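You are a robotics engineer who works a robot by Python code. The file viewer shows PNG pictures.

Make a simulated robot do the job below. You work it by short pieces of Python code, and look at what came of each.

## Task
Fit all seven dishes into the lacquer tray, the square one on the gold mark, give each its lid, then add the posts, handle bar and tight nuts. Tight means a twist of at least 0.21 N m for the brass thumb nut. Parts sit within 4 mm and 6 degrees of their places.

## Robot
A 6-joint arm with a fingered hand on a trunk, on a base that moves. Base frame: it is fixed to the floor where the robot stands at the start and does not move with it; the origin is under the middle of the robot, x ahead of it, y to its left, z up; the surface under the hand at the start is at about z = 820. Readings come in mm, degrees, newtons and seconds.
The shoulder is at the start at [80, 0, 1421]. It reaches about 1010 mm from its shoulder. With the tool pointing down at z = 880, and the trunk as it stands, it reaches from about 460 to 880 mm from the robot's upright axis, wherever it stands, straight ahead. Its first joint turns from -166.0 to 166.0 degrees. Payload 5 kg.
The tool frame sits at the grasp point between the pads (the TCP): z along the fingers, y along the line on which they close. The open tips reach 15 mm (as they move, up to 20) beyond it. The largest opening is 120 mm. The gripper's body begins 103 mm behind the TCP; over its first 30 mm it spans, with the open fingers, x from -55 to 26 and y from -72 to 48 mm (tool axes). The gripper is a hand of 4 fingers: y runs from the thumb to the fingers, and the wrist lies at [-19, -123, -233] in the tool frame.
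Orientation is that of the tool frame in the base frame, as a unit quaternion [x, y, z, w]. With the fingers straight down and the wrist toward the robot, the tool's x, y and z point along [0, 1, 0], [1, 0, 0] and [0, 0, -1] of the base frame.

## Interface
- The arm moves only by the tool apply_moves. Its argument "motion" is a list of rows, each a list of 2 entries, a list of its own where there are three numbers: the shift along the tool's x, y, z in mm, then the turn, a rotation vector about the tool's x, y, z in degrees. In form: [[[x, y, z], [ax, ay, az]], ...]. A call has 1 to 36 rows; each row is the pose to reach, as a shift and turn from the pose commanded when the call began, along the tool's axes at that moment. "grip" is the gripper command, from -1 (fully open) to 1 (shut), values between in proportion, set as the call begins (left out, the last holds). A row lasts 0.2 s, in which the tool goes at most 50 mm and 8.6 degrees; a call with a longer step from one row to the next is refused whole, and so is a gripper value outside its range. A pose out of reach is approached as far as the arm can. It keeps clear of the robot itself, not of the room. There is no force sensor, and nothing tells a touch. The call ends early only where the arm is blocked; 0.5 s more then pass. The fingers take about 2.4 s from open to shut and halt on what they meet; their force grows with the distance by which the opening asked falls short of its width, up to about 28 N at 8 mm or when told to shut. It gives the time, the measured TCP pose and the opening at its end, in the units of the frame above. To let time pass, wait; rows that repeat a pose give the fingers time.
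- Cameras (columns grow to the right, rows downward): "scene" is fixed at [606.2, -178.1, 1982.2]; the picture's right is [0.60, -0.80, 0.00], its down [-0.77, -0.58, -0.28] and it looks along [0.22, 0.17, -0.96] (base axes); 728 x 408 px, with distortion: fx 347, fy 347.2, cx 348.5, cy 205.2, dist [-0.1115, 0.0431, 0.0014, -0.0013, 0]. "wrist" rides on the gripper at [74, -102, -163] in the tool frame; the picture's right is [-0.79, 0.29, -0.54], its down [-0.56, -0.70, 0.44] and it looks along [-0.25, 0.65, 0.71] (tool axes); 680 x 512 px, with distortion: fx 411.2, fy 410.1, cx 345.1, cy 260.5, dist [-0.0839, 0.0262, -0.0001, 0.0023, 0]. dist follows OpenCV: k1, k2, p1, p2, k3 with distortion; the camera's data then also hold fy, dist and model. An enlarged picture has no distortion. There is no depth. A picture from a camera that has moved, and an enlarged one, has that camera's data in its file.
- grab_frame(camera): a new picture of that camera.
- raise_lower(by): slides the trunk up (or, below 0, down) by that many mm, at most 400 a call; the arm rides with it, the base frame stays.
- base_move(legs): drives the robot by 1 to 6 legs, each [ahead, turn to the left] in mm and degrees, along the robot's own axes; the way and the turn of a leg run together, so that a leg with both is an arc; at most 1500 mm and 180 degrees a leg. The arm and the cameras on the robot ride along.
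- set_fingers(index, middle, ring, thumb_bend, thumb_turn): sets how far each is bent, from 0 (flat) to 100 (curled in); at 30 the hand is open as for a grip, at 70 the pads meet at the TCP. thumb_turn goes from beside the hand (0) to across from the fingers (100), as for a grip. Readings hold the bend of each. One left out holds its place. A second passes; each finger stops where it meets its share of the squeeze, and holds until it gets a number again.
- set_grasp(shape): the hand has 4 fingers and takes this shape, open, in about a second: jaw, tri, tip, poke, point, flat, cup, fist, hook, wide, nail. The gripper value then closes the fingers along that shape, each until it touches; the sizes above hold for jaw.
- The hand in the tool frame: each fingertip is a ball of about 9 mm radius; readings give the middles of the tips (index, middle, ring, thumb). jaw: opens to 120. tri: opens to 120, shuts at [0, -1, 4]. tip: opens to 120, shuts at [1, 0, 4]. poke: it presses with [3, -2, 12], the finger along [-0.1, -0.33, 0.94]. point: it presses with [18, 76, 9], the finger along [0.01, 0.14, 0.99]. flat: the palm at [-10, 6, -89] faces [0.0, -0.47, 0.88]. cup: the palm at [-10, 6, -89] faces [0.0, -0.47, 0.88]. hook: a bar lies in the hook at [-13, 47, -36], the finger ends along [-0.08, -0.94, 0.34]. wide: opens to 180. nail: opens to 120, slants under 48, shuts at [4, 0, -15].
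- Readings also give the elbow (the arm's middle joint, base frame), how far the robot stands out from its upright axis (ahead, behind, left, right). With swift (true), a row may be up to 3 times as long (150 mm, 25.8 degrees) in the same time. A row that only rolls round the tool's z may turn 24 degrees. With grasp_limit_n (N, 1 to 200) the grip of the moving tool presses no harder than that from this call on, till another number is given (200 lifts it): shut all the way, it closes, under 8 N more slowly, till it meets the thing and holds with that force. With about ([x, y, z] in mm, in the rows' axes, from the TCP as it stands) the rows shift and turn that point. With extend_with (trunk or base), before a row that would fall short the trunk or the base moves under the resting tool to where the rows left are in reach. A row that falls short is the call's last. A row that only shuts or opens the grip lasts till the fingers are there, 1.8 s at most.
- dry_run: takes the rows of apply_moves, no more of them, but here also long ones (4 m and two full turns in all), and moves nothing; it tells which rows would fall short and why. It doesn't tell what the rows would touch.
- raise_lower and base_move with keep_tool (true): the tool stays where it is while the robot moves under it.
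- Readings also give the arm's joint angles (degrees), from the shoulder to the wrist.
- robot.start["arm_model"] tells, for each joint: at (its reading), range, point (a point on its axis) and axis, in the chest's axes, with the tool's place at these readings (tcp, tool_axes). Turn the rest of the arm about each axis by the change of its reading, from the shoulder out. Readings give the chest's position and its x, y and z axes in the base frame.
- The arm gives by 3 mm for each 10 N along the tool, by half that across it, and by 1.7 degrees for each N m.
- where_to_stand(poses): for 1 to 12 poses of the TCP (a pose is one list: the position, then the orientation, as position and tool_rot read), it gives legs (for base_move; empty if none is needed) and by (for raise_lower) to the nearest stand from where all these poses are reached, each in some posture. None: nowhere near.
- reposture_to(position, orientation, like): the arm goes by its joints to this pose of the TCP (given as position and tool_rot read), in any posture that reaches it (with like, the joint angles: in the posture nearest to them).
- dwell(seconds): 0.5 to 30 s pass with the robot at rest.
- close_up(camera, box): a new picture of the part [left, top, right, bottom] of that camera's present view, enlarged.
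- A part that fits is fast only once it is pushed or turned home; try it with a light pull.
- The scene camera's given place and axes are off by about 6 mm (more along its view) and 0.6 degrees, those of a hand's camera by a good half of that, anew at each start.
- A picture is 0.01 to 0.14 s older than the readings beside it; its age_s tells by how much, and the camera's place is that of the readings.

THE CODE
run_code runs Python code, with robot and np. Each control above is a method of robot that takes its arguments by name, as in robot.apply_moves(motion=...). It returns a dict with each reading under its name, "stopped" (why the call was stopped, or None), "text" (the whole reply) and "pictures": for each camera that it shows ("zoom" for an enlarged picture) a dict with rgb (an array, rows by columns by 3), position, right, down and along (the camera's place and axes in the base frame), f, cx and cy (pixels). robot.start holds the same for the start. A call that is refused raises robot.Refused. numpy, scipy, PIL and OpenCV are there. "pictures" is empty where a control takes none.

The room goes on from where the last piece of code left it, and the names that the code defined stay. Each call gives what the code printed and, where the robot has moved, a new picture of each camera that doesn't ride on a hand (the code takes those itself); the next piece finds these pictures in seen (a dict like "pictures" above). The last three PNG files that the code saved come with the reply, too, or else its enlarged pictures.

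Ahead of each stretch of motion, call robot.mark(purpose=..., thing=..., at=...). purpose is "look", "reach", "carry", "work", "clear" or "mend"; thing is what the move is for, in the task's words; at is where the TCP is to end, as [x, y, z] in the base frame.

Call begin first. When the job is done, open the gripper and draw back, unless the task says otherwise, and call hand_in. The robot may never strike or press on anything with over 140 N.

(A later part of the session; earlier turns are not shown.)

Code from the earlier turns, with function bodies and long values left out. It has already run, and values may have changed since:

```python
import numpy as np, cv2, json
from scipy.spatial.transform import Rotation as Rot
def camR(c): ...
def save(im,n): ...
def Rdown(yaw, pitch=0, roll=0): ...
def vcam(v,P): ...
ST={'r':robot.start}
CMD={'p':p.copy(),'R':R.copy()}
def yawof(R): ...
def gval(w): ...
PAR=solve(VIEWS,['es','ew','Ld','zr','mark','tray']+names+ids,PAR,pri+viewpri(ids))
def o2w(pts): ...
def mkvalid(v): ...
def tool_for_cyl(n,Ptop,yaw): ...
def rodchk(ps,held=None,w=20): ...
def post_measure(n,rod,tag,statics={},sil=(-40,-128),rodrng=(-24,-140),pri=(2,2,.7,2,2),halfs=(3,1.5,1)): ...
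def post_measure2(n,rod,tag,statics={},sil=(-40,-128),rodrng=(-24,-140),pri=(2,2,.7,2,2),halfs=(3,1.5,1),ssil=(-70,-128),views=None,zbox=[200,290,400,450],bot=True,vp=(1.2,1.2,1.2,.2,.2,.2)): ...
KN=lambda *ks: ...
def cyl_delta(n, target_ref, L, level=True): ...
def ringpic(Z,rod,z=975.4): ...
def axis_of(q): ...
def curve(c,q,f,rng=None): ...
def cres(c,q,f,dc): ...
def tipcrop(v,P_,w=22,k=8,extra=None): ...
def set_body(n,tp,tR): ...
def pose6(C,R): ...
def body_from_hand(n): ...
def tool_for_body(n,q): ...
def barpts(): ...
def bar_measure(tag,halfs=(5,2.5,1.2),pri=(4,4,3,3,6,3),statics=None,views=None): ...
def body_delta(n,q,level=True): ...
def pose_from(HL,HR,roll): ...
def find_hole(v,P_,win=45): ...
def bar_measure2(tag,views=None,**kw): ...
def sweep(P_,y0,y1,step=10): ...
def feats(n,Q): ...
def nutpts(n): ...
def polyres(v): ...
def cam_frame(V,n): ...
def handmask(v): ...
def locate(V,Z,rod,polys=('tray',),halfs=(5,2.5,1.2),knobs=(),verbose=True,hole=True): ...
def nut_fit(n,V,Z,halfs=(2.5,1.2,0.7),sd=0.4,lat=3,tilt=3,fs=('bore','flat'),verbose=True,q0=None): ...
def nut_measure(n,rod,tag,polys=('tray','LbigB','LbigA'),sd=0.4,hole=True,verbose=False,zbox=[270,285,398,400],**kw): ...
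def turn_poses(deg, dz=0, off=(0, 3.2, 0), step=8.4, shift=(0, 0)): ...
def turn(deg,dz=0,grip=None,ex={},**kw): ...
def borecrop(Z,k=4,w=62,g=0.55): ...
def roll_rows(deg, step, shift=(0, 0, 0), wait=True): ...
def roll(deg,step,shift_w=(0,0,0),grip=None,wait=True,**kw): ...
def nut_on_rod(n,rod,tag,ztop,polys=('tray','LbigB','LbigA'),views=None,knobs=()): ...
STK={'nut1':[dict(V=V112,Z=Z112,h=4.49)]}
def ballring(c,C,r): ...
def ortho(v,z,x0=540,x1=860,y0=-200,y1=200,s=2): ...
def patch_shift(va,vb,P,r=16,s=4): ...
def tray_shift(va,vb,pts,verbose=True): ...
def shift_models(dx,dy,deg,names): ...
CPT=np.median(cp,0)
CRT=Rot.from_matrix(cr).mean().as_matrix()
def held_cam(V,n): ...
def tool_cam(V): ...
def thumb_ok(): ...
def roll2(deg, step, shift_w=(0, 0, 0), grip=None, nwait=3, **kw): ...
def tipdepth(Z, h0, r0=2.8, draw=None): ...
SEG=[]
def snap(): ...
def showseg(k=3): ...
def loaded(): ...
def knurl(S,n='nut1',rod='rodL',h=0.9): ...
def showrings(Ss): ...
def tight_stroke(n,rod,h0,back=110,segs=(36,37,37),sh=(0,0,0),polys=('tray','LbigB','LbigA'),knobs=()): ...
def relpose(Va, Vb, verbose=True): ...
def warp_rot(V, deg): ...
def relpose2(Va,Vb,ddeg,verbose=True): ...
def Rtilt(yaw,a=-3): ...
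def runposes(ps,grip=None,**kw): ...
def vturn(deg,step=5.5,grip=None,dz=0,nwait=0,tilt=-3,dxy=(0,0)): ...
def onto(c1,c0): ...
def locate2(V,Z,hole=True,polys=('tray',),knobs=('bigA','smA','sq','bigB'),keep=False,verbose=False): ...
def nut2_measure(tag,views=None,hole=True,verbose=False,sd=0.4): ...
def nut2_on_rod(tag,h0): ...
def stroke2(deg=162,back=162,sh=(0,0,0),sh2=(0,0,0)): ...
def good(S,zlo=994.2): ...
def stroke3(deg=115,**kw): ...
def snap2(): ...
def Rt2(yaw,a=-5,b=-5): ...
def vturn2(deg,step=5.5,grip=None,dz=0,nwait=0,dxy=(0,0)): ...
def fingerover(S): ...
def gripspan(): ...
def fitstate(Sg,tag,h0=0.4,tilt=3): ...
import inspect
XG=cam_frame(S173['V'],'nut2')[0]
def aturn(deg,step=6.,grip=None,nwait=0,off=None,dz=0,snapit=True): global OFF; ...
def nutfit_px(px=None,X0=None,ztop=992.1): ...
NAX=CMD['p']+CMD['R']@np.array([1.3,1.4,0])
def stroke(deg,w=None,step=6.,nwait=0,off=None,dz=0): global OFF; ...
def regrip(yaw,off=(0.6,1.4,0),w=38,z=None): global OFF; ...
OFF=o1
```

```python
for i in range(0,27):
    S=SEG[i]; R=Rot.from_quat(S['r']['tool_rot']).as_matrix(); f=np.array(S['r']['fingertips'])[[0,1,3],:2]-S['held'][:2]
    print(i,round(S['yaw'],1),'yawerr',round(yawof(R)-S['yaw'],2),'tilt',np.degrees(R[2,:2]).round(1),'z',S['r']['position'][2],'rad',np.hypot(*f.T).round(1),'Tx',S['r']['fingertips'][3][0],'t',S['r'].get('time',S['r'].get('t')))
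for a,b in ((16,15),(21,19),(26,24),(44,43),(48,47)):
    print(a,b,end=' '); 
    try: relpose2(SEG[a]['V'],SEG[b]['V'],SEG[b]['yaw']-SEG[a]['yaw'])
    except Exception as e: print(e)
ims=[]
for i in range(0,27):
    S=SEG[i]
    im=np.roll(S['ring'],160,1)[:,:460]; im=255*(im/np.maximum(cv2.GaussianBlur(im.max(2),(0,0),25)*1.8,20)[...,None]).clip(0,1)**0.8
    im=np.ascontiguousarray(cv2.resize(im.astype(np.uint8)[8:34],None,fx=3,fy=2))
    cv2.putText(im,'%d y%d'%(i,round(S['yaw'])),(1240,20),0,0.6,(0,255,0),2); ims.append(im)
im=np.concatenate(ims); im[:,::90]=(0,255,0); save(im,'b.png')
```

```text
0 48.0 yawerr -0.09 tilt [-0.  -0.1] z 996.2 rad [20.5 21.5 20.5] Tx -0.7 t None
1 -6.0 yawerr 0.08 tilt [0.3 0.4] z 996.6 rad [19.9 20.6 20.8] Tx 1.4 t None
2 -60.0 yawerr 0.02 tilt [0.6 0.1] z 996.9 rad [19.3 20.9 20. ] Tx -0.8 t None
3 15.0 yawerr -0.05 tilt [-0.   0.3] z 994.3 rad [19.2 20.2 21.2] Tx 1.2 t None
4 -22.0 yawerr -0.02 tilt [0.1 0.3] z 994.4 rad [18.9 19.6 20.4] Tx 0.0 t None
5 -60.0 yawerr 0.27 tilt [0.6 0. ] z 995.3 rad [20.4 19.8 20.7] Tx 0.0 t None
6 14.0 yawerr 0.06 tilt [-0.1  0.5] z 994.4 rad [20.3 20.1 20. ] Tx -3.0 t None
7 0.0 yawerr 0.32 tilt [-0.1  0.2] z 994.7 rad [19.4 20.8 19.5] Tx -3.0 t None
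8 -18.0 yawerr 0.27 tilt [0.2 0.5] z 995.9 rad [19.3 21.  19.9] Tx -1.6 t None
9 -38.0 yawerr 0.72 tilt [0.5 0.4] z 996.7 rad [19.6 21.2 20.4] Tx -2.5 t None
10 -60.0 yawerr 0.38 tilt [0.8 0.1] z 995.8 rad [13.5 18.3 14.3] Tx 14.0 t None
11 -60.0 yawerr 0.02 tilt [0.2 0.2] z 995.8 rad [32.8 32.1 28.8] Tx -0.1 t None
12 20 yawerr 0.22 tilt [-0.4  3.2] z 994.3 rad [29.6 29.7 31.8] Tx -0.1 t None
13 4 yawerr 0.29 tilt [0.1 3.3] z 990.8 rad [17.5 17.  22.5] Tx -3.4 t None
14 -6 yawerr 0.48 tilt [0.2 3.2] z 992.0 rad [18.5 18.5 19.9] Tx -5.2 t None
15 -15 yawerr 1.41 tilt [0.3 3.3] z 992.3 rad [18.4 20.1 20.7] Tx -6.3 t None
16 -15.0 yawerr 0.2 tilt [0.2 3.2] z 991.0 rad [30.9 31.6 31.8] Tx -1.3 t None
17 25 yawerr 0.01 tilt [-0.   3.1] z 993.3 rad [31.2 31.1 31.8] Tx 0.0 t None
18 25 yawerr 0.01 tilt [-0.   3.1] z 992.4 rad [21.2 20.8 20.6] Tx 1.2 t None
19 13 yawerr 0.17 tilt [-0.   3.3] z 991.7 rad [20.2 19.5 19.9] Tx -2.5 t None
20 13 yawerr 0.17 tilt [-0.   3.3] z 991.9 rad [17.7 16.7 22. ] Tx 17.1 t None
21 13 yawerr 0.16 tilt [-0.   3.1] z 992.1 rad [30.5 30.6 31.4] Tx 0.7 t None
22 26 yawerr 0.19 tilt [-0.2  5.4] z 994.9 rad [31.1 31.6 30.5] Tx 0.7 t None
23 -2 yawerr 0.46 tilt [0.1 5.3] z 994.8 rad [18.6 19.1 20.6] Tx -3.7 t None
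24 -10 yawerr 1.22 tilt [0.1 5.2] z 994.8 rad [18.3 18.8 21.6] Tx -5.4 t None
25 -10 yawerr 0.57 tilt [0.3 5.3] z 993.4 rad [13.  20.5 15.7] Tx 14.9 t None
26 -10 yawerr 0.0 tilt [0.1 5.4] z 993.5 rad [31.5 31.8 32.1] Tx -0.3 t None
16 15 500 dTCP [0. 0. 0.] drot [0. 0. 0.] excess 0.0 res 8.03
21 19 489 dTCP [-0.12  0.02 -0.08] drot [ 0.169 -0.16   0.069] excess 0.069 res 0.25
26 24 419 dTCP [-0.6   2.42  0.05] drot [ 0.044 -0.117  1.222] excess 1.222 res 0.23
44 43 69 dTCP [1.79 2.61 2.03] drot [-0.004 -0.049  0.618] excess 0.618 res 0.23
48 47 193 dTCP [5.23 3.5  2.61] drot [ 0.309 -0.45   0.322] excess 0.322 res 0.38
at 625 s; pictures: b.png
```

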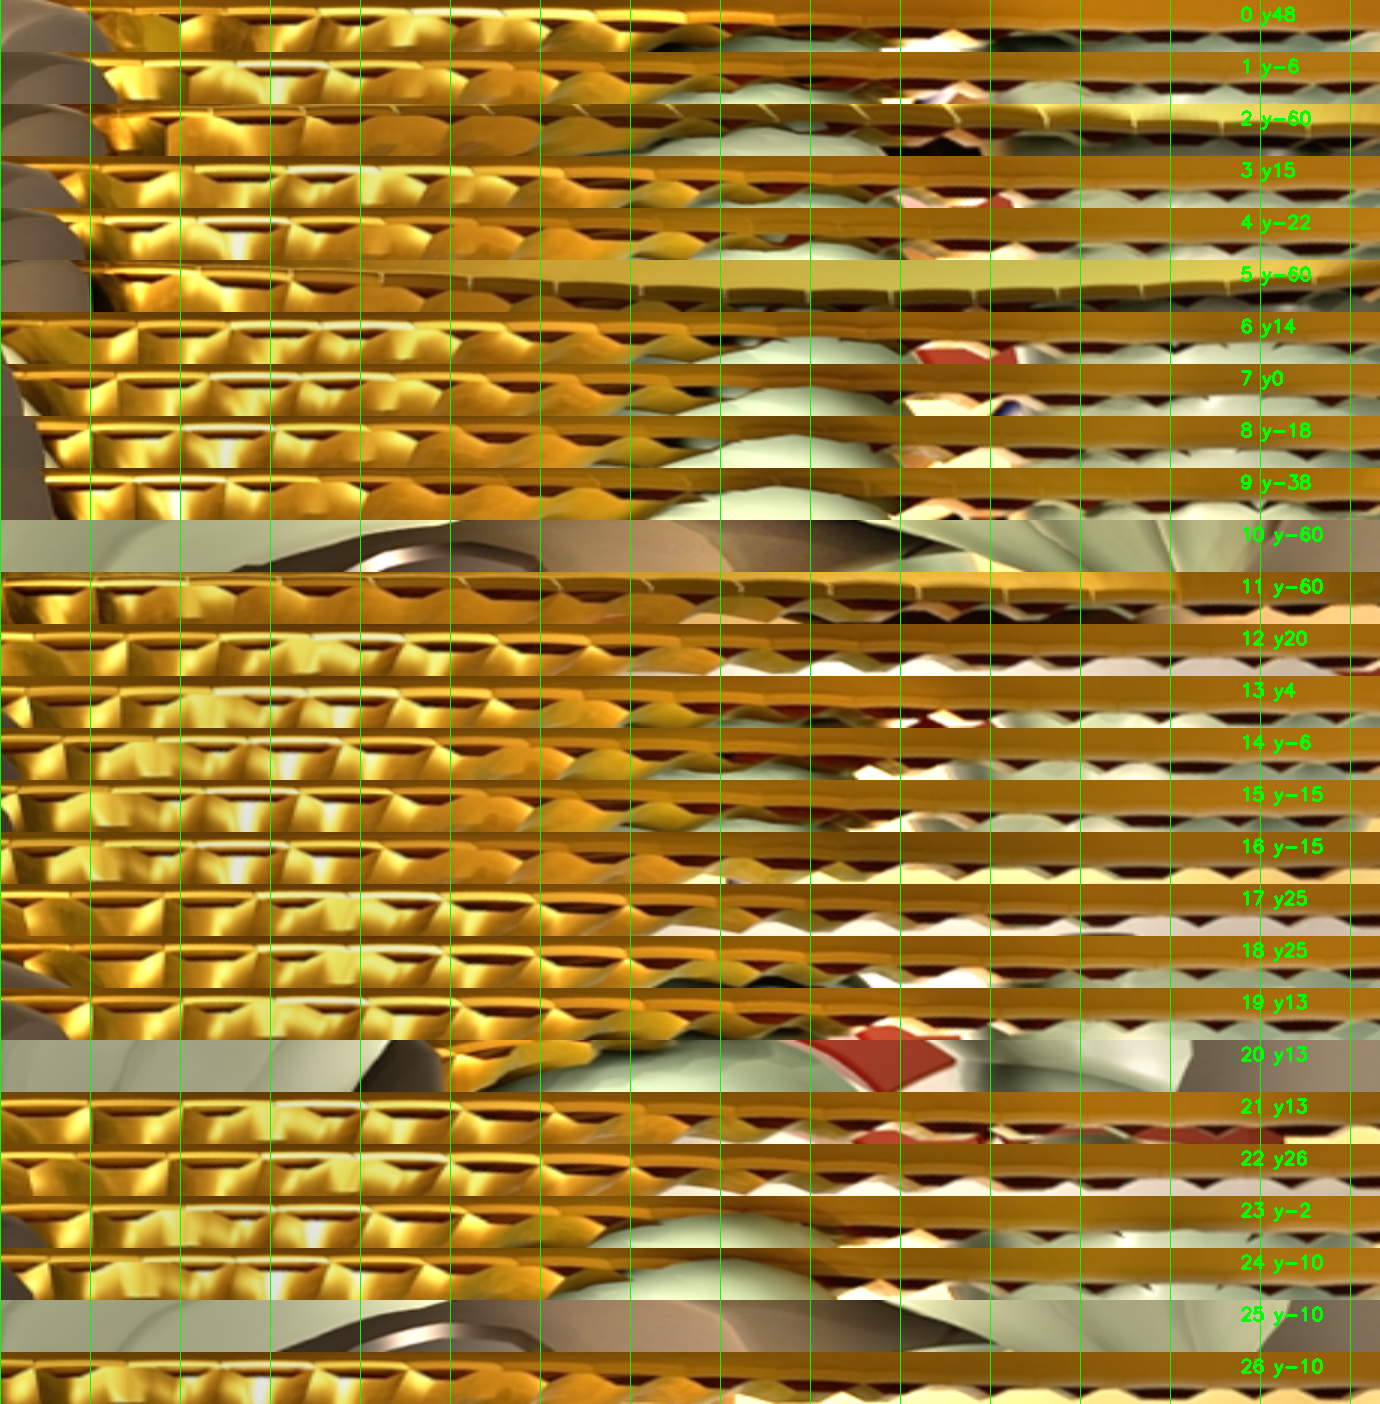

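```python
TILT=[0.]
def npose(yaw,off,z,tilt):
    p=NAX-Rdown(yaw)@np.array(off,float); p[2]=z; return (p,Rtilt(yaw,tilt))
def regrip(yaw,off=(0.6,1.4,0),w=38,z=None,tilt=None,nwait=2):
    global OFF
    y0=ST['yaw']; deg=yaw-y0; n=int(np.ceil(abs(deg)/8.2)); o0=OFF.copy(); o1=np.array(off,float); z0=CMD['p'][2]; z=z0 if z is None else z; t0=TILT[0]; t1=t0 if tilt is None else tilt
    ps=[(CMD['p'].copy(),CMD['R'].copy())]*nwait+[npose(y0+deg*a,o0+(o1-o0)*a,z0+(z-z0)*a,t0+(t1-t0)*a) for a in np.arange(1,n+1)/n]
    r=runposes(ps,gval(w)); ST['yaw']=yaw; OFF=o1; TILT[0]=t1
    snap(); SEG[-1]['yaw']=yaw; return r
def stroke(deg,w=None,step=6.,nwait=0,off=None,dz=0):
    global OFF
    y0=ST['yaw']; n=int(np.ceil(abs(deg)/step)); o0=OFF.copy(); o1=o0 if off is None else np.array(off,float); z0=CMD['p'][2]
    ps=[npose(y0-deg*a,o0+(o1-o0)*a,z0+dz*a,TILT[0]) for a in [0]*nwait+list(np.arange(1,n+1)/n)]
    r=runposes(ps,None if w is None else gval(w)); ST['yaw']=y0-deg; OFF=o1
    snap(); SEG[-1]['yaw']=ST['yaw']; print('   bend',r['bend']); return r
def reknurl(S):
    S['X0']=S.get('X0',XG)
    for it in range(5):
        knurl(S); S['X0']=CRT.T@(S['held']-CPT)
r=regrip(20,off=(0.8,1.2,0),z=993.0,tilt=-4,nwait=1)
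XG=CRT.T@(np.array([0.6,1.3,1.1])-CPT)
reknurl(SEG[-1])
showrings(SEG[-3:]); save(fingerover(SEG[-1]),'a.png')
```

```text
t=627.6 p=[ 684.9 -161.6  993.8] yaw=20.56 err=[1.3 0.8 0.8] [-0.02 -0.29  0.55] w=39.4 chest=[160.0, -1.0, 1560.2] q=[35.5, 2.6, 0.0, 104.5, 33.4, -82.3, -53.1] stopped=None
   tips [[11.4, 28.0, 4.9], [-10.8, 26.9, 4.9], [-0.4, -29.4, 2.8]] w 39.4
12 [ 0.6  1.4 -2. ]
-10 [ 3.  -0.5 -1.6]
20 [1.1 0.7 1.1]
at 628 s; pictures: scene, b.png, a.png
```

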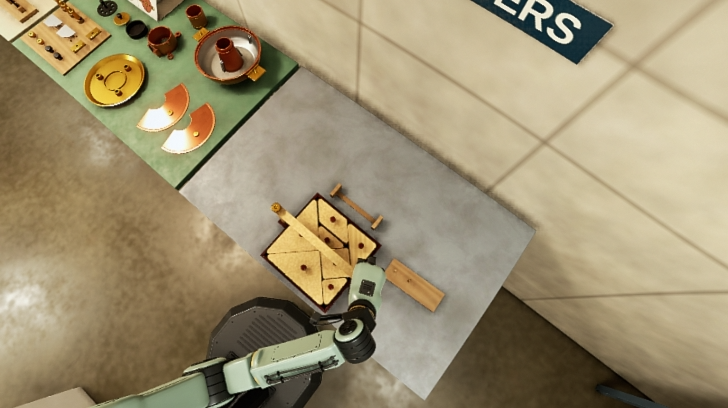

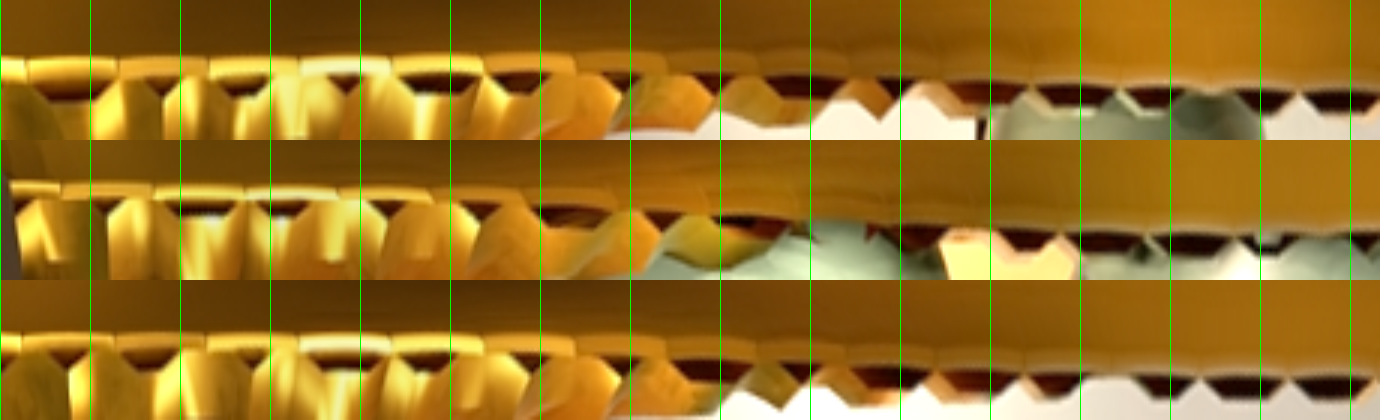

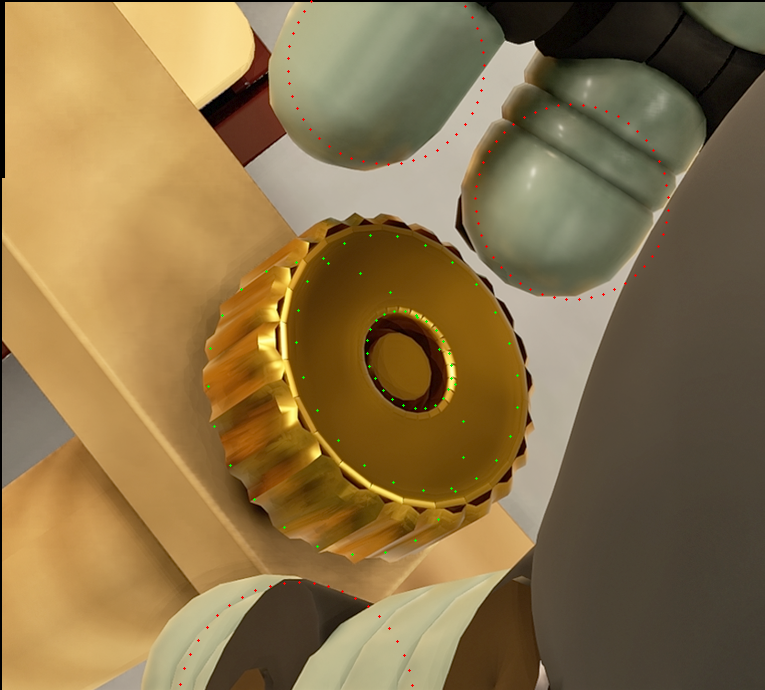

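```python
r=stroke(24,w=15,nwait=3,off=(0.8,1.4,0),dz=-0.4)
reknurl(SEG[-1])
showrings(SEG[-2:]); save(fingerover(SEG[-1]),'a.png')
```

```text
t=630.0 p=[ 684.9 -162.2  994.8] yaw=-3.65 err=[ 1.9 -0.2  2.2] [-0.03  0.11  0.35] w=19.0 chest=[159.7, -0.4, 1559.7] q=[29.5, -3.3, 0.0, 111.1, 17.5, -70.7, -26.0] stopped=None
   tips [[11.1, 16.8, 4.8], [-12.2, 16.5, 3.9], [-0.7, -20.4, 3.0]] w 19.0
   bend [65.0, 66.0, 100.0, 62.0, 100.0]
20 [1.1 0.7 1.1]
-4 [0.5 0.8 1.3]
at 630 s; pictures: scene, b.png, a.png
```

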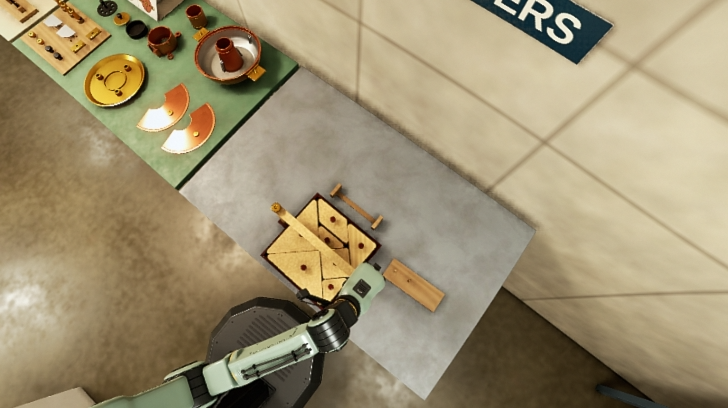

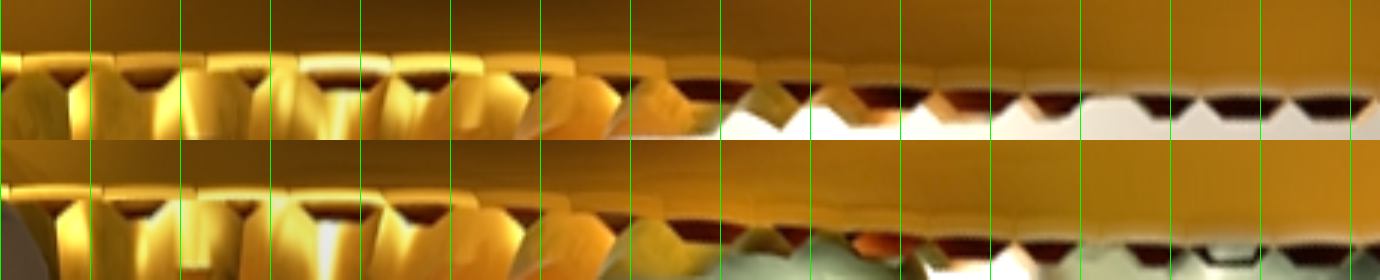

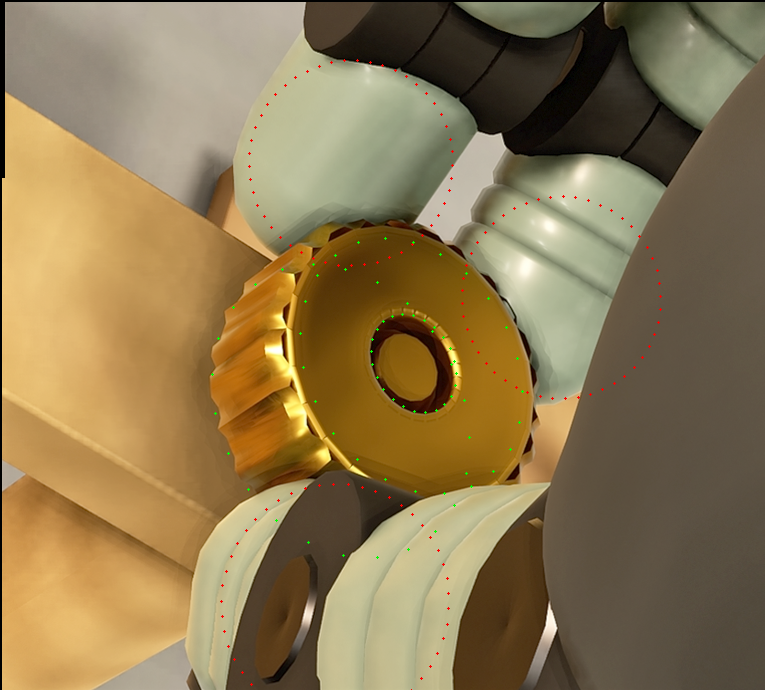

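```python
r=stroke(32,off=(1.0,1.4,0),dz=-0.6)
reknurl(SEG[-1])
showrings(SEG[-3:]); save(fingerover(SEG[-1]),'a.png')
```

```text
t=631.7 p=[ 683.9 -160.7  993.7] yaw=-35.96 err=[1.2 0.5 1.7] [ 0.07 -0.37  0.06] w=20.1 chest=[160.1, -0.3, 1559.8] q=[16.9, -5.8, 0.0, 113.4, -13.1, -68.4, 19.6] stopped=None
   tips [[11.9, 17.3, 4.4], [-12.0, 16.5, 4.0], [-0.7, -20.4, 3.0]] w 20.1
   bend [65.0, 65.0, 100.0, 62.0, 100.0]
20 [1.1 0.7 1.1]
-4 [0.5 0.8 1.3]
-36 [0.4 1.3 1. ]
at 632 s; pictures: scene, b.png, a.png
```

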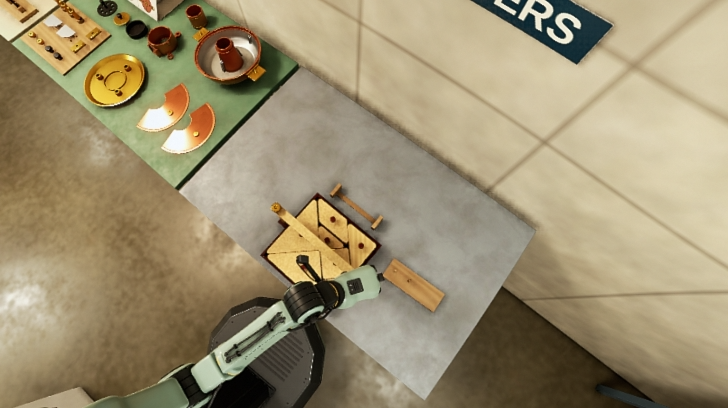

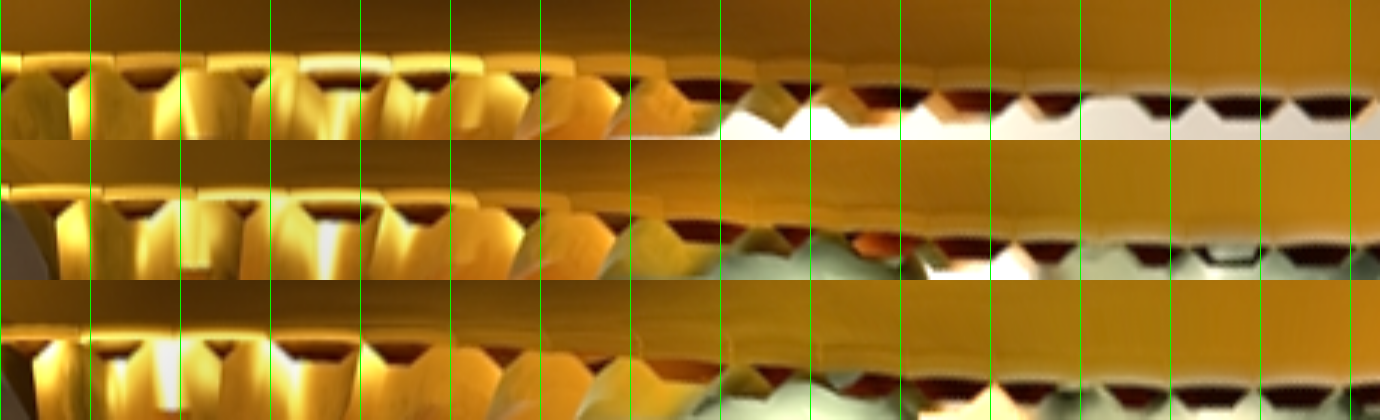

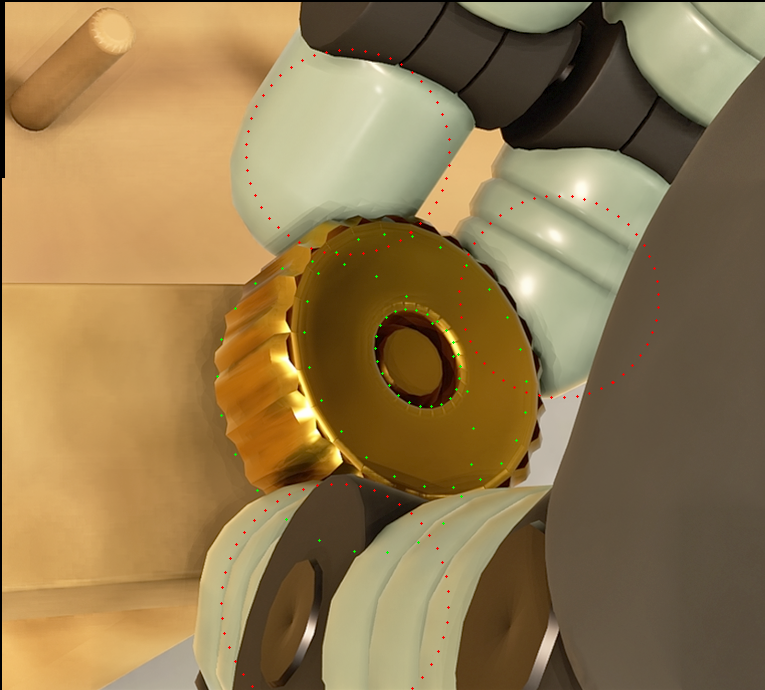

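```python
r=regrip(24,off=(0.6,1.6,0),z=993.0,nwait=1)
reknurl(SEG[-1])
r=stroke(28,w=14,nwait=3,off=(0.9,1.5,0),dz=-0.5)
reknurl(SEG[-1])
showrings(SEG[-3:]); save(fingerover(SEG[-1]),'a.png')
```

```text
t=635.0 p=[ 684.4 -163.7  993.6] yaw=24.02 err=[ 1.2 -1.2  0.6] [ 0.08 -0.46  0.02] w=40.3 chest=[160.0, -1.5, 1559.2] q=[36.3, 3.6, 0.0, 103.1, 35.2, -84.2, -56.8] stopped=None
   tips [[11.1, 27.9, 4.8], [-12.2, 28.3, 3.5], [0.1, -29.4, 3.4]] w 40.3
t=637.7 p=[ 683.8 -160.3  993.8] yaw=-3.72 err=[0.9 1.7 1.3] [-0.29 -0.29  0.26] w=20.4 chest=[158.2, 0.1, 1559.9] q=[29.5, -3.7, 0.0, 111.3, 17.6, -70.1, -26.1] stopped=None
   tips [[11.2, 16.8, 3.8], [-12.8, 16.9, 2.8], [-3.5, -19.3, 2.0]] w 20.4
   bend [66.0, 66.0, 100.0, 62.0, 100.0]
-36 [0.4 1.3 1. ]
24 [1.7 1.4 1. ]
-4 [-0.7  2.4  1.6]
at 638 s; pictures: scene, b.png, a.png
```

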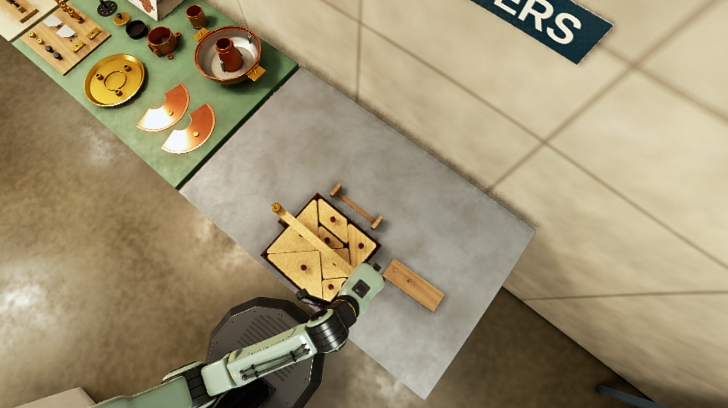

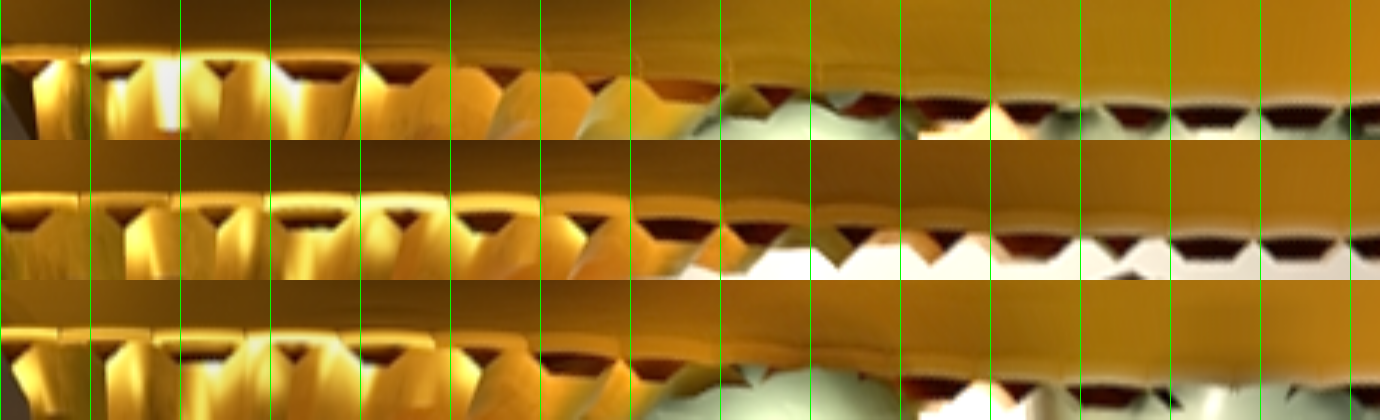

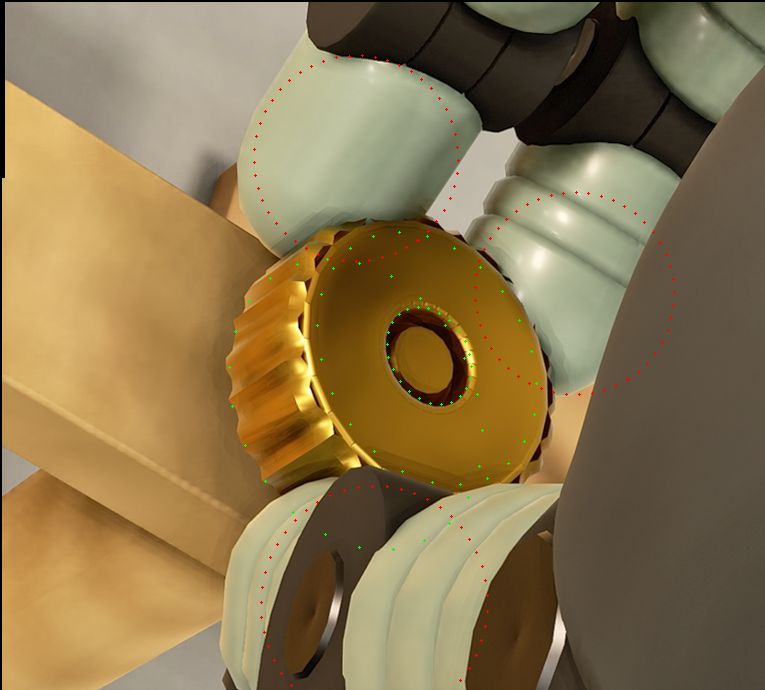

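```python
r=stroke(15,off=(1.4,1.3,0),dz=-0.4,step=5)
reknurl(SEG[-1])
showrings(SEG[-3:]); save(fingerover(SEG[-1]),'a.png')
```

```text
t=638.7 p=[ 683.8 -160.2  993.8] yaw=-18.48 err=[1.  2.  1.7] [0.   0.06 0.51] w=20.5 chest=[158.1, 0.3, 1559.9] q=[24.0, -5.5, 0.0, 113.2, 3.9, -67.0, -5.5] stopped=None
   tips [[12.3, 16.1, 4.4], [-12.8, 16.9, 2.8], [-0.9, -19.0, 2.0]] w 20.5
   bend [66.0, 65.0, 100.0, 62.0, 100.0]
24 [1.7 1.4 1. ]
-4 [-0.7  2.4  1.6]
-19 [-0.2  2.2  1.1]
at 639 s; pictures: scene, b.png, a.png
```

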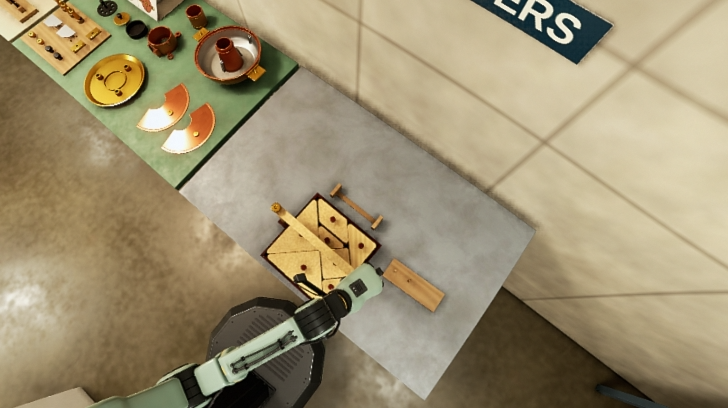

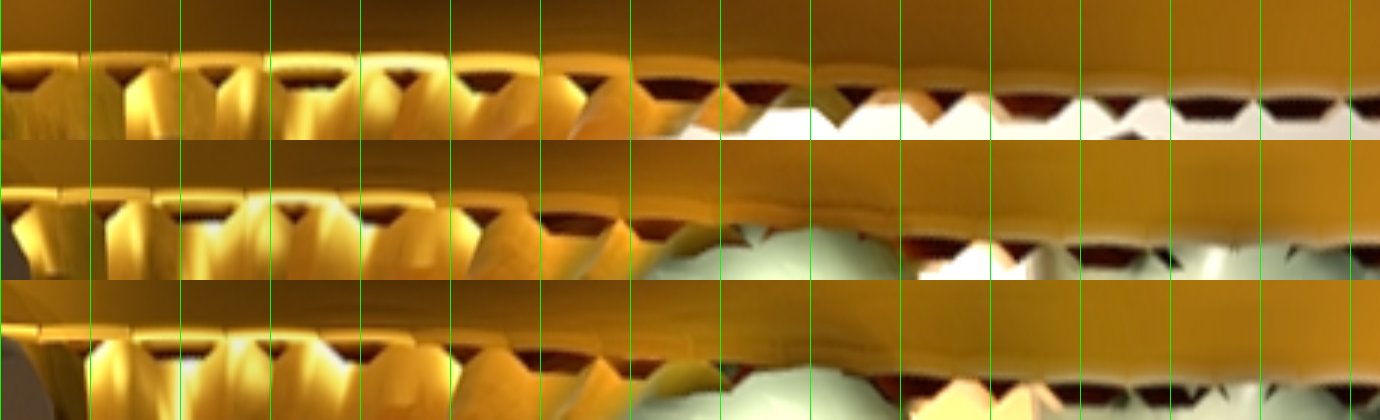

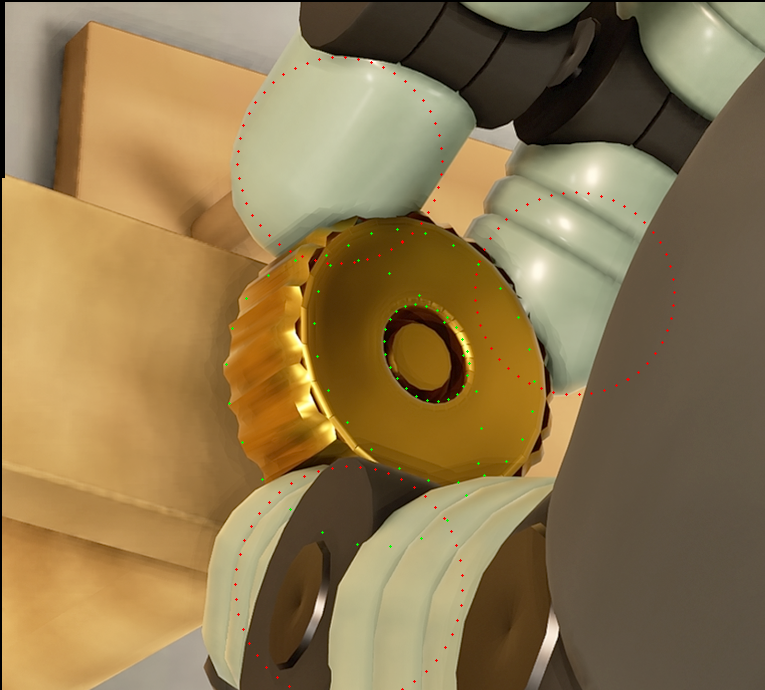

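```python
r=stroke(18,off=(1.6,1.2,0),dz=-0.3,step=6)
reknurl(SEG[-1])
showrings(SEG[-3:]); save(fingerover(SEG[-1]),'a.png')
```

```text
t=639.6 p=[ 684.  -159.4  993.7] yaw=-36.36 err=[1.5 2.4 1.9] [-0.07 -0.33  0.65] w=20.5 chest=[160.0, 1.4, 1559.2] q=[16.4, -5.9, 0.0, 113.4, -14.0, -68.6, 20.6] stopped=None
   tips [[12.3, 16.1, 4.4], [-12.4, 17.9, 3.8], [-2.1, -18.4, 2.2]] w 20.5
   bend [66.0, 65.0, 100.0, 62.0, 100.0]
-4 [-0.7  2.4  1.6]
-19 [-0.2  2.2  1.1]
-37 [-0.8  2.5  1.2]
at 640 s; pictures: scene, b.png, a.png
```

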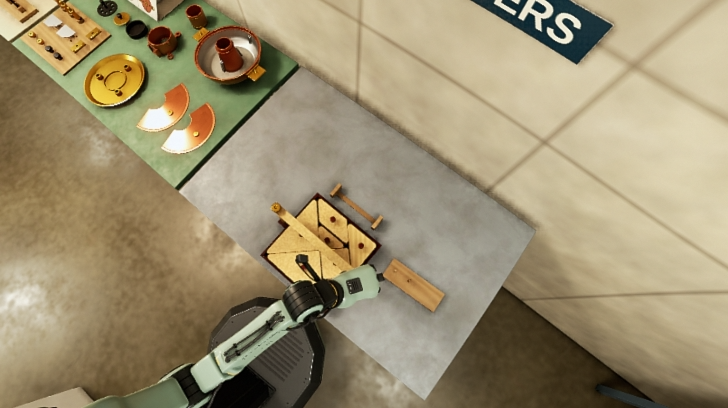

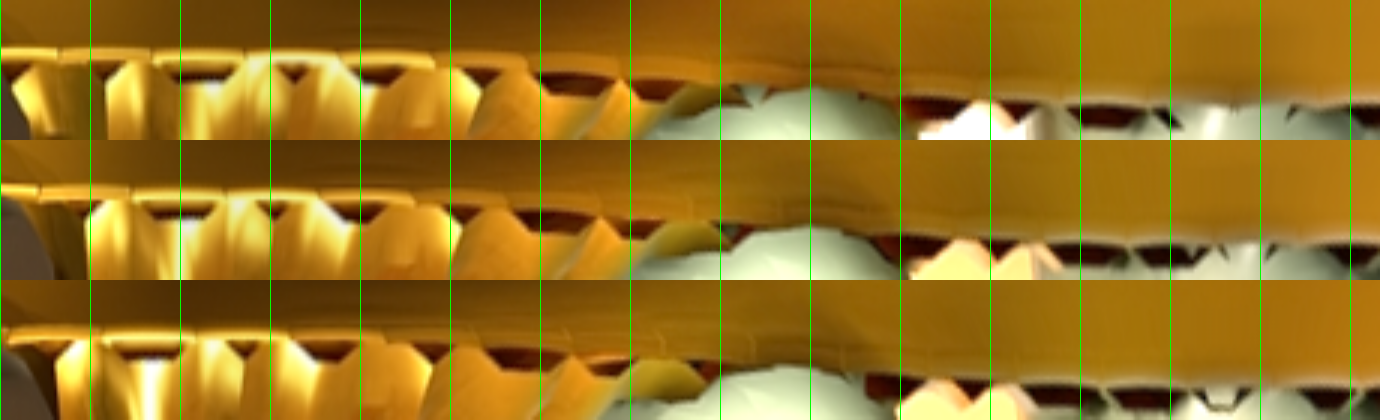

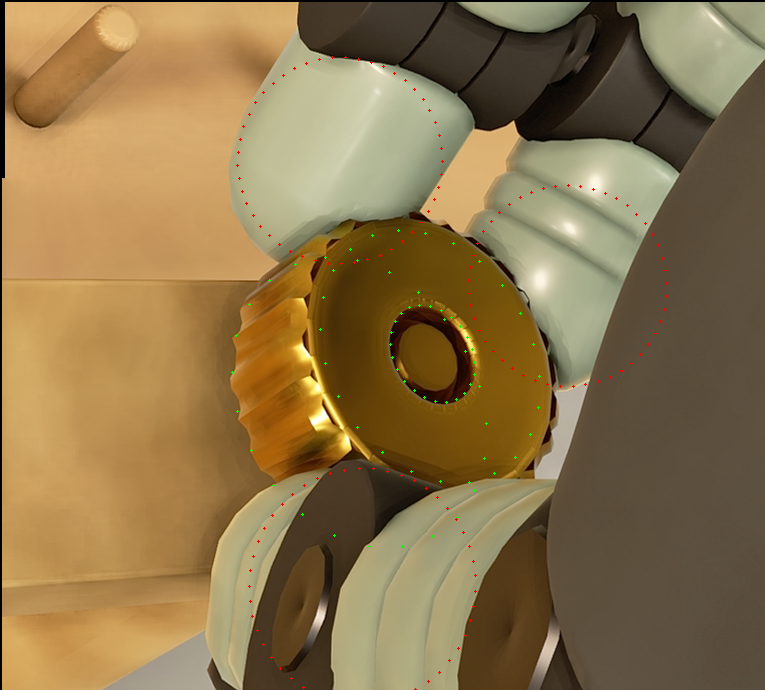

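```python
r=regrip(24,off=(0.4,1.6,0),z=992.8,nwait=1)
reknurl(SEG[-1])
r=stroke(26,w=14,nwait=3,off=(1.3,1.4,0),dz=-0.5,step=6.5)
reknurl(SEG[-1])
showrings(SEG[-3:]); save(fingerover(SEG[-1]),'a.png')
```

```text
t=642.8 p=[ 684.8 -162.   993.3] yaw=24.03 err=[1.7 0.3 0.5] [-0.08 -0.49  0.01] w=36.3 chest=[159.4, -0.2, 1559.3] q=[36.2, 3.6, 0.0, 103.1, 35.0, -84.1, -56.7] stopped=None
   tips [[11.0, 27.9, 4.7], [-10.6, 27.6, 5.5], [-0.3, -29.6, 4.4]] w 36.3
t=645.3 p=[ 683.1 -160.   994.6] yaw=-1.54 err=[0.1 2.5 2.3] [ 0.05 -0.05  0.46] w=16.4 chest=[159.3, -0.3, 1559.5] q=[30.1, -3.1, 0.0, 110.9, 19.4, -71.5, -28.7] stopped=None
   tips [[11.7, 15.9, 4.1], [-11.3, 18.2, 3.9], [-3.4, -16.0, 3.2]] w 16.4
   bend [66.0, 65.0, 100.0, 65.0, 100.0]
-37 [-0.8  2.5  1.2]
24 [1.9 1.2 1.1]
-2 [-1.5  1.7  0.9]
at 645 s; pictures: scene, b.png, a.png
```

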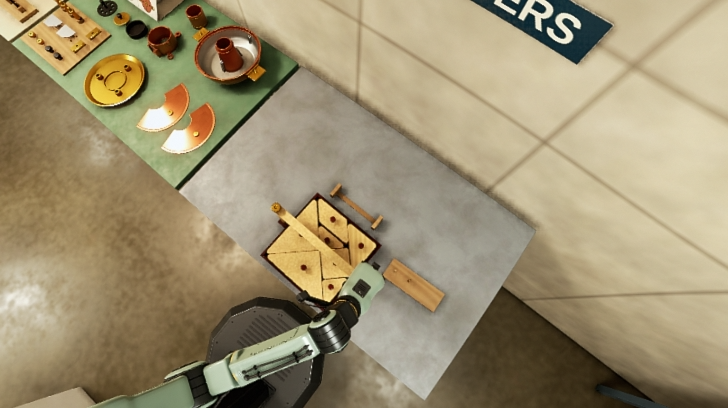

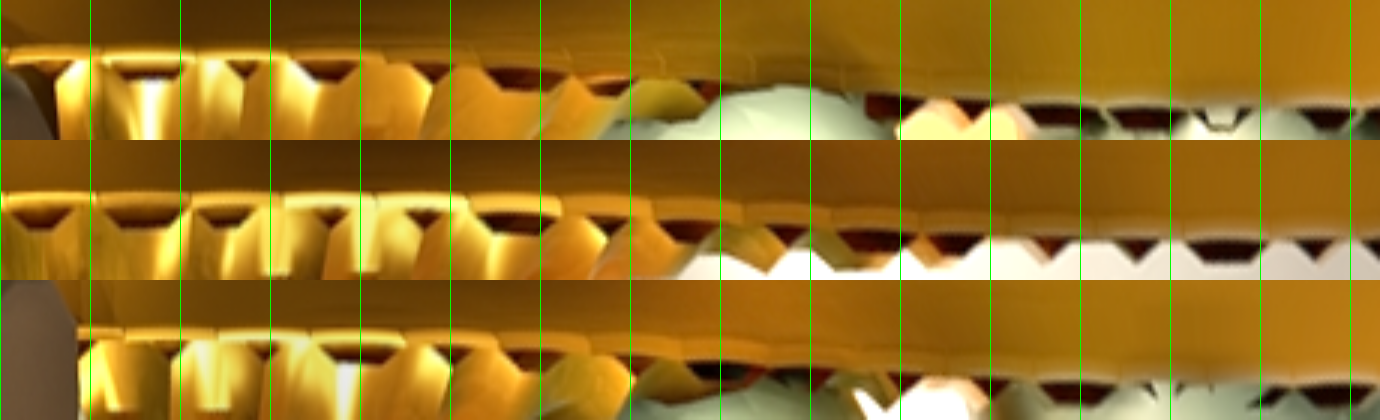

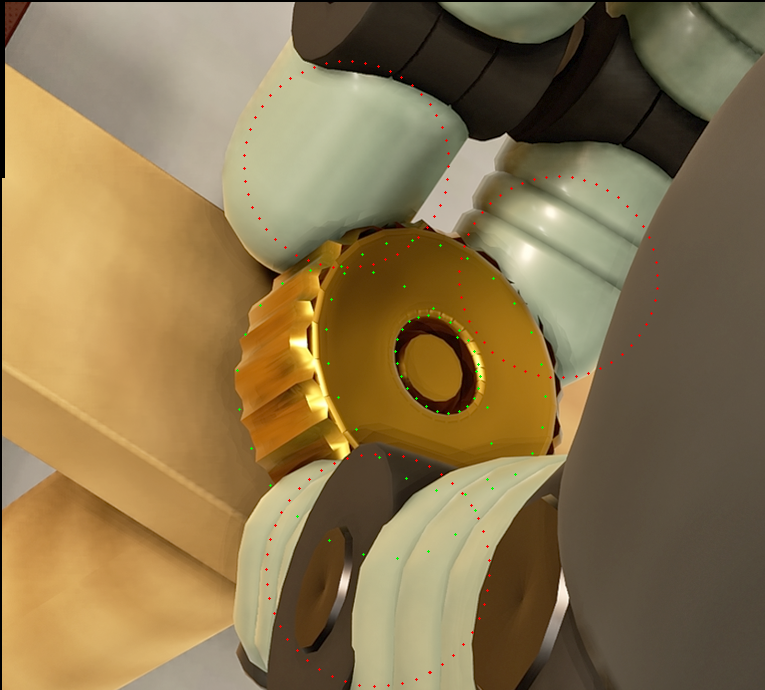

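```python
r=stroke(10,off=(1.8,1.3,0),dz=-0.3,step=5)
reknurl(SEG[-1])
showrings(SEG[-3:]); save(fingerover(SEG[-1]),'a.png')
```

```text
t=646.2 p=[ 682.7 -163.   994.6] yaw=-11.85 err=[-0.1 -0.3  2.6] [-0.24 -0.05  0.14] w=16.9 chest=[159.6, -0.6, 1559.3] q=[26.8, -4.9, 0.0, 112.6, 10.4, -67.8, -15.5] stopped=None
   tips [[11.5, 18.0, 4.6], [-12.1, 14.5, 4.0], [-0.9, -17.2, 3.1]] w 16.9
   bend [63.0, 67.0, 100.0, 64.0, 100.0]
24 [1.9 1.2 1.1]
-2 [-1.5  1.7  0.9]
-12 [2.7 1.2 1.2]
at 646 s; pictures: scene, b.png, a.png
```

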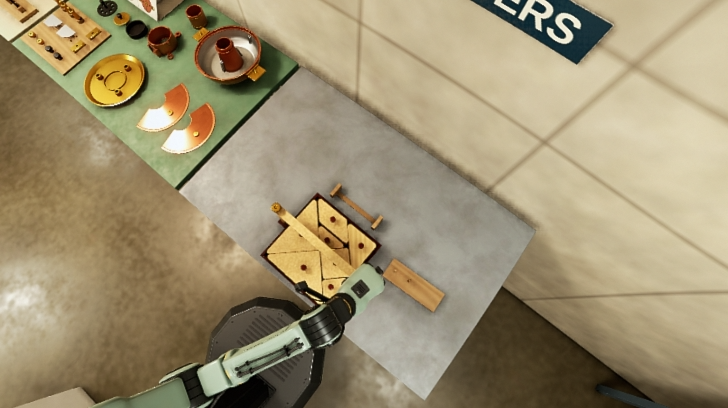

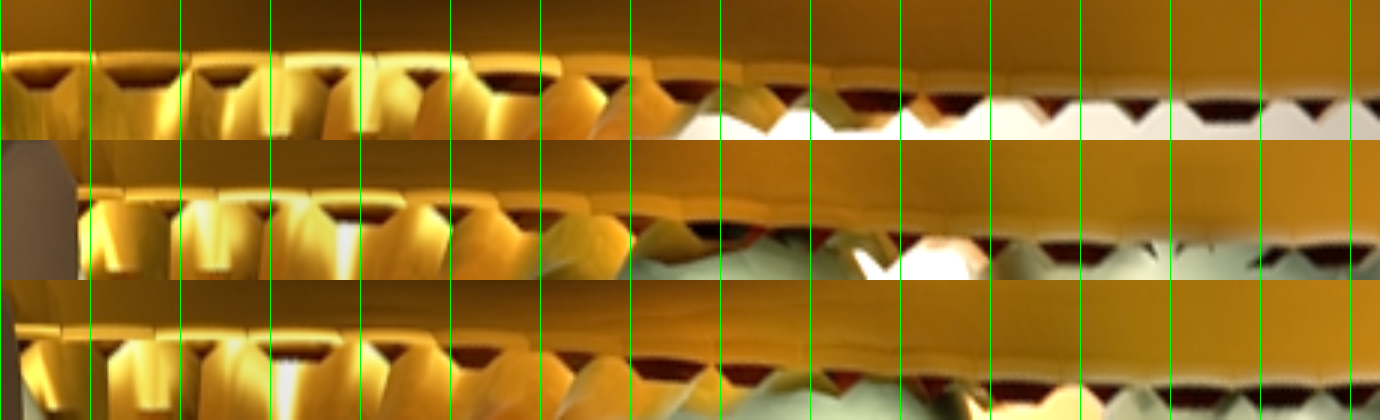

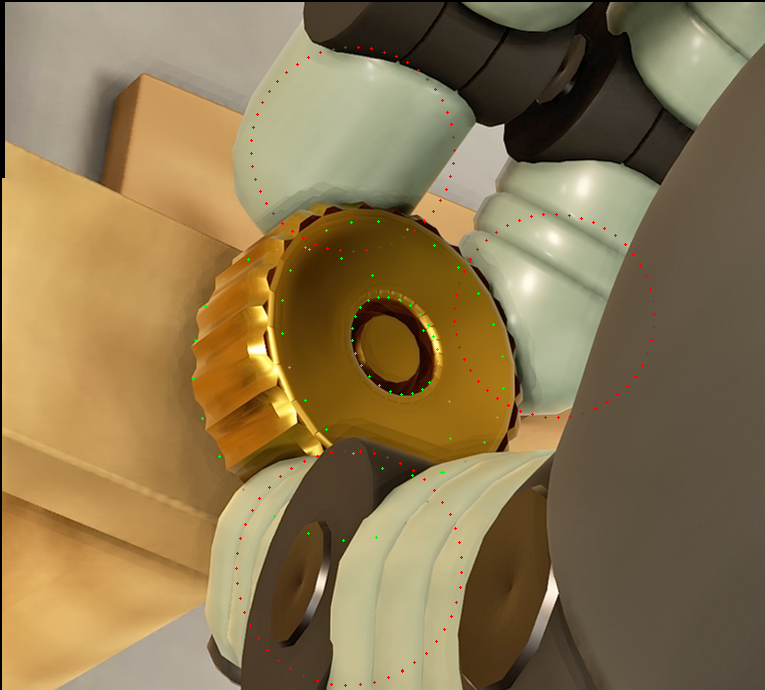

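```python
for i in range(58,len(SEG)): print(i,SEG[i]['yaw'],round(yawof(Rot.from_quat(SEG[i]['r']['tool_rot']).as_matrix())-SEG[i]['yaw'],2),SEG[i]['held'].round(1))
for a,b in ((62,66),(61,64),(61,68),(61,69),(69,65),(69,68),(69,64),(62,65)):
    print(a,b,end=' '); 
    try: relpose2(SEG[a]['V'],SEG[b]['V'],SEG[b]['yaw']-SEG[a]['yaw'])
    except Exception as e: print(e)
for i in (60,63,67):
    S=SEG[i]; V=S['V']; V['id']='vtmp'; Z=mkvalid(dict(id='vtmp',kind='wrist',c=S['Z'],r=S['r'])); PAR['vtmp']=np.zeros(6); mkvalid(V)
    keep=PAR['nut2'].copy(); c=vcam(V,PAR); C=c['position']+camR(c).T@S['X0']
    C,R=nut_fit('nut2',V,Z,sd=0.3,tilt=0.2,verbose=False,q0=np.r_[C,0,0]); print(i,C.round(1),'depth',round(tipdepth(Z,C[2]-991.6 if abs(C[2]-992.2)<0.6 else 0.6),2)); PAR['nut2']=keep
```

```text
58 12 0.18 [ 0.6  1.4 -2. ]
59 -10 0.1 [ 3.  -0.5 -1.6]
60 20 0.56 [1.1 0.7 1.1]
61 -4 0.35 [0.5 0.8 1.3]
62 -36 0.04 [0.4 1.3 1. ]
63 24 0.02 [1.7 1.4 1. ]
64 -4 0.28 [-0.7  2.4  1.6]
65 -19 0.52 [-0.2  2.2  1.1]
66 -37 0.64 [-0.8  2.5  1.2]
67 24 0.03 [1.9 1.2 1.1]
68 -2 0.46 [-1.5  1.7  0.9]
69 -12 0.15 [2.7 1.2 1.2]
62 66 94 dTCP [-0.26  1.54 -0.22] drot [-0.216  0.067 -0.061] excess 0.939 res 0.17
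61 64 178 dTCP [-0.96  0.9  -1.04] drot [-0.11  -0.387 -0.208] excess -0.208 res 0.27
61 68 179 dTCP [-0.7   1.86 -0.71] drot [0.147 0.013 2.014] excess 0.014 res 0.33
61 69 164 dTCP [-1.15 -2.49 -0.7 ] drot [ 0.051 -0.455 -8.197] excess -0.197 res 1.18
69 65 166 dTCP [-0.1   3.13 -0.41] drot [ 0.234  0.215 -6.421] excess 0.579 res 1.24
69 68 193 dTCP [ 0.51  4.4  -0.07] drot [ 0.09   0.51  10.186] excess 0.186 res 1.01
69 64 193 dTCP [ 0.32  3.35 -0.09] drot [-0.168  0.176  7.981] excess -0.019 res 0.85
62 65 94 dTCP [-0.61 -0.87 -1.97] drot [ 0.33   0.128 17.543] excess 0.543 res 2.25
60 [ 685.1 -160.4  993.5] depth 0.78
63 [ 684.6 -160.3  994.4] depth 0.7
67 [ 685.7 -160.6  992.6] depth 0.66
at 646 s; pictures: none, as the robot has not moved
```

```python
r=regrip(24,off=(-0.9,1.5,0),z=992.4,nwait=1)
reknurl(SEG[-1]); print(SEG[-1]['held'])
showrings([SEG[67],SEG[-1]]); save(fingerover(SEG[-1]),'a.png')
```

```text
t=648.9 p=[ 683.9 -161.8  993.5] yaw=24.03 err=[ 1.2 -0.8  1.1] [-0.02 -0.4   0.01] w=38.6 chest=[160.4, -0.2, 1559.4] q=[36.1, 3.6, 0.0, 103.1, 35.0, -84.2, -56.7] stopped=None
   tips [[11.7, 28.2, 4.1], [-11.7, 27.7, 5.1], [0.1, -30.1, 2.9]] w 38.6
[0.58383809 1.07114797 0.98553058]
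24 [1.9 1.2 1.1]
24 [0.6 1.1 1. ]
at 649 s; pictures: scene, b.png, a.png
```

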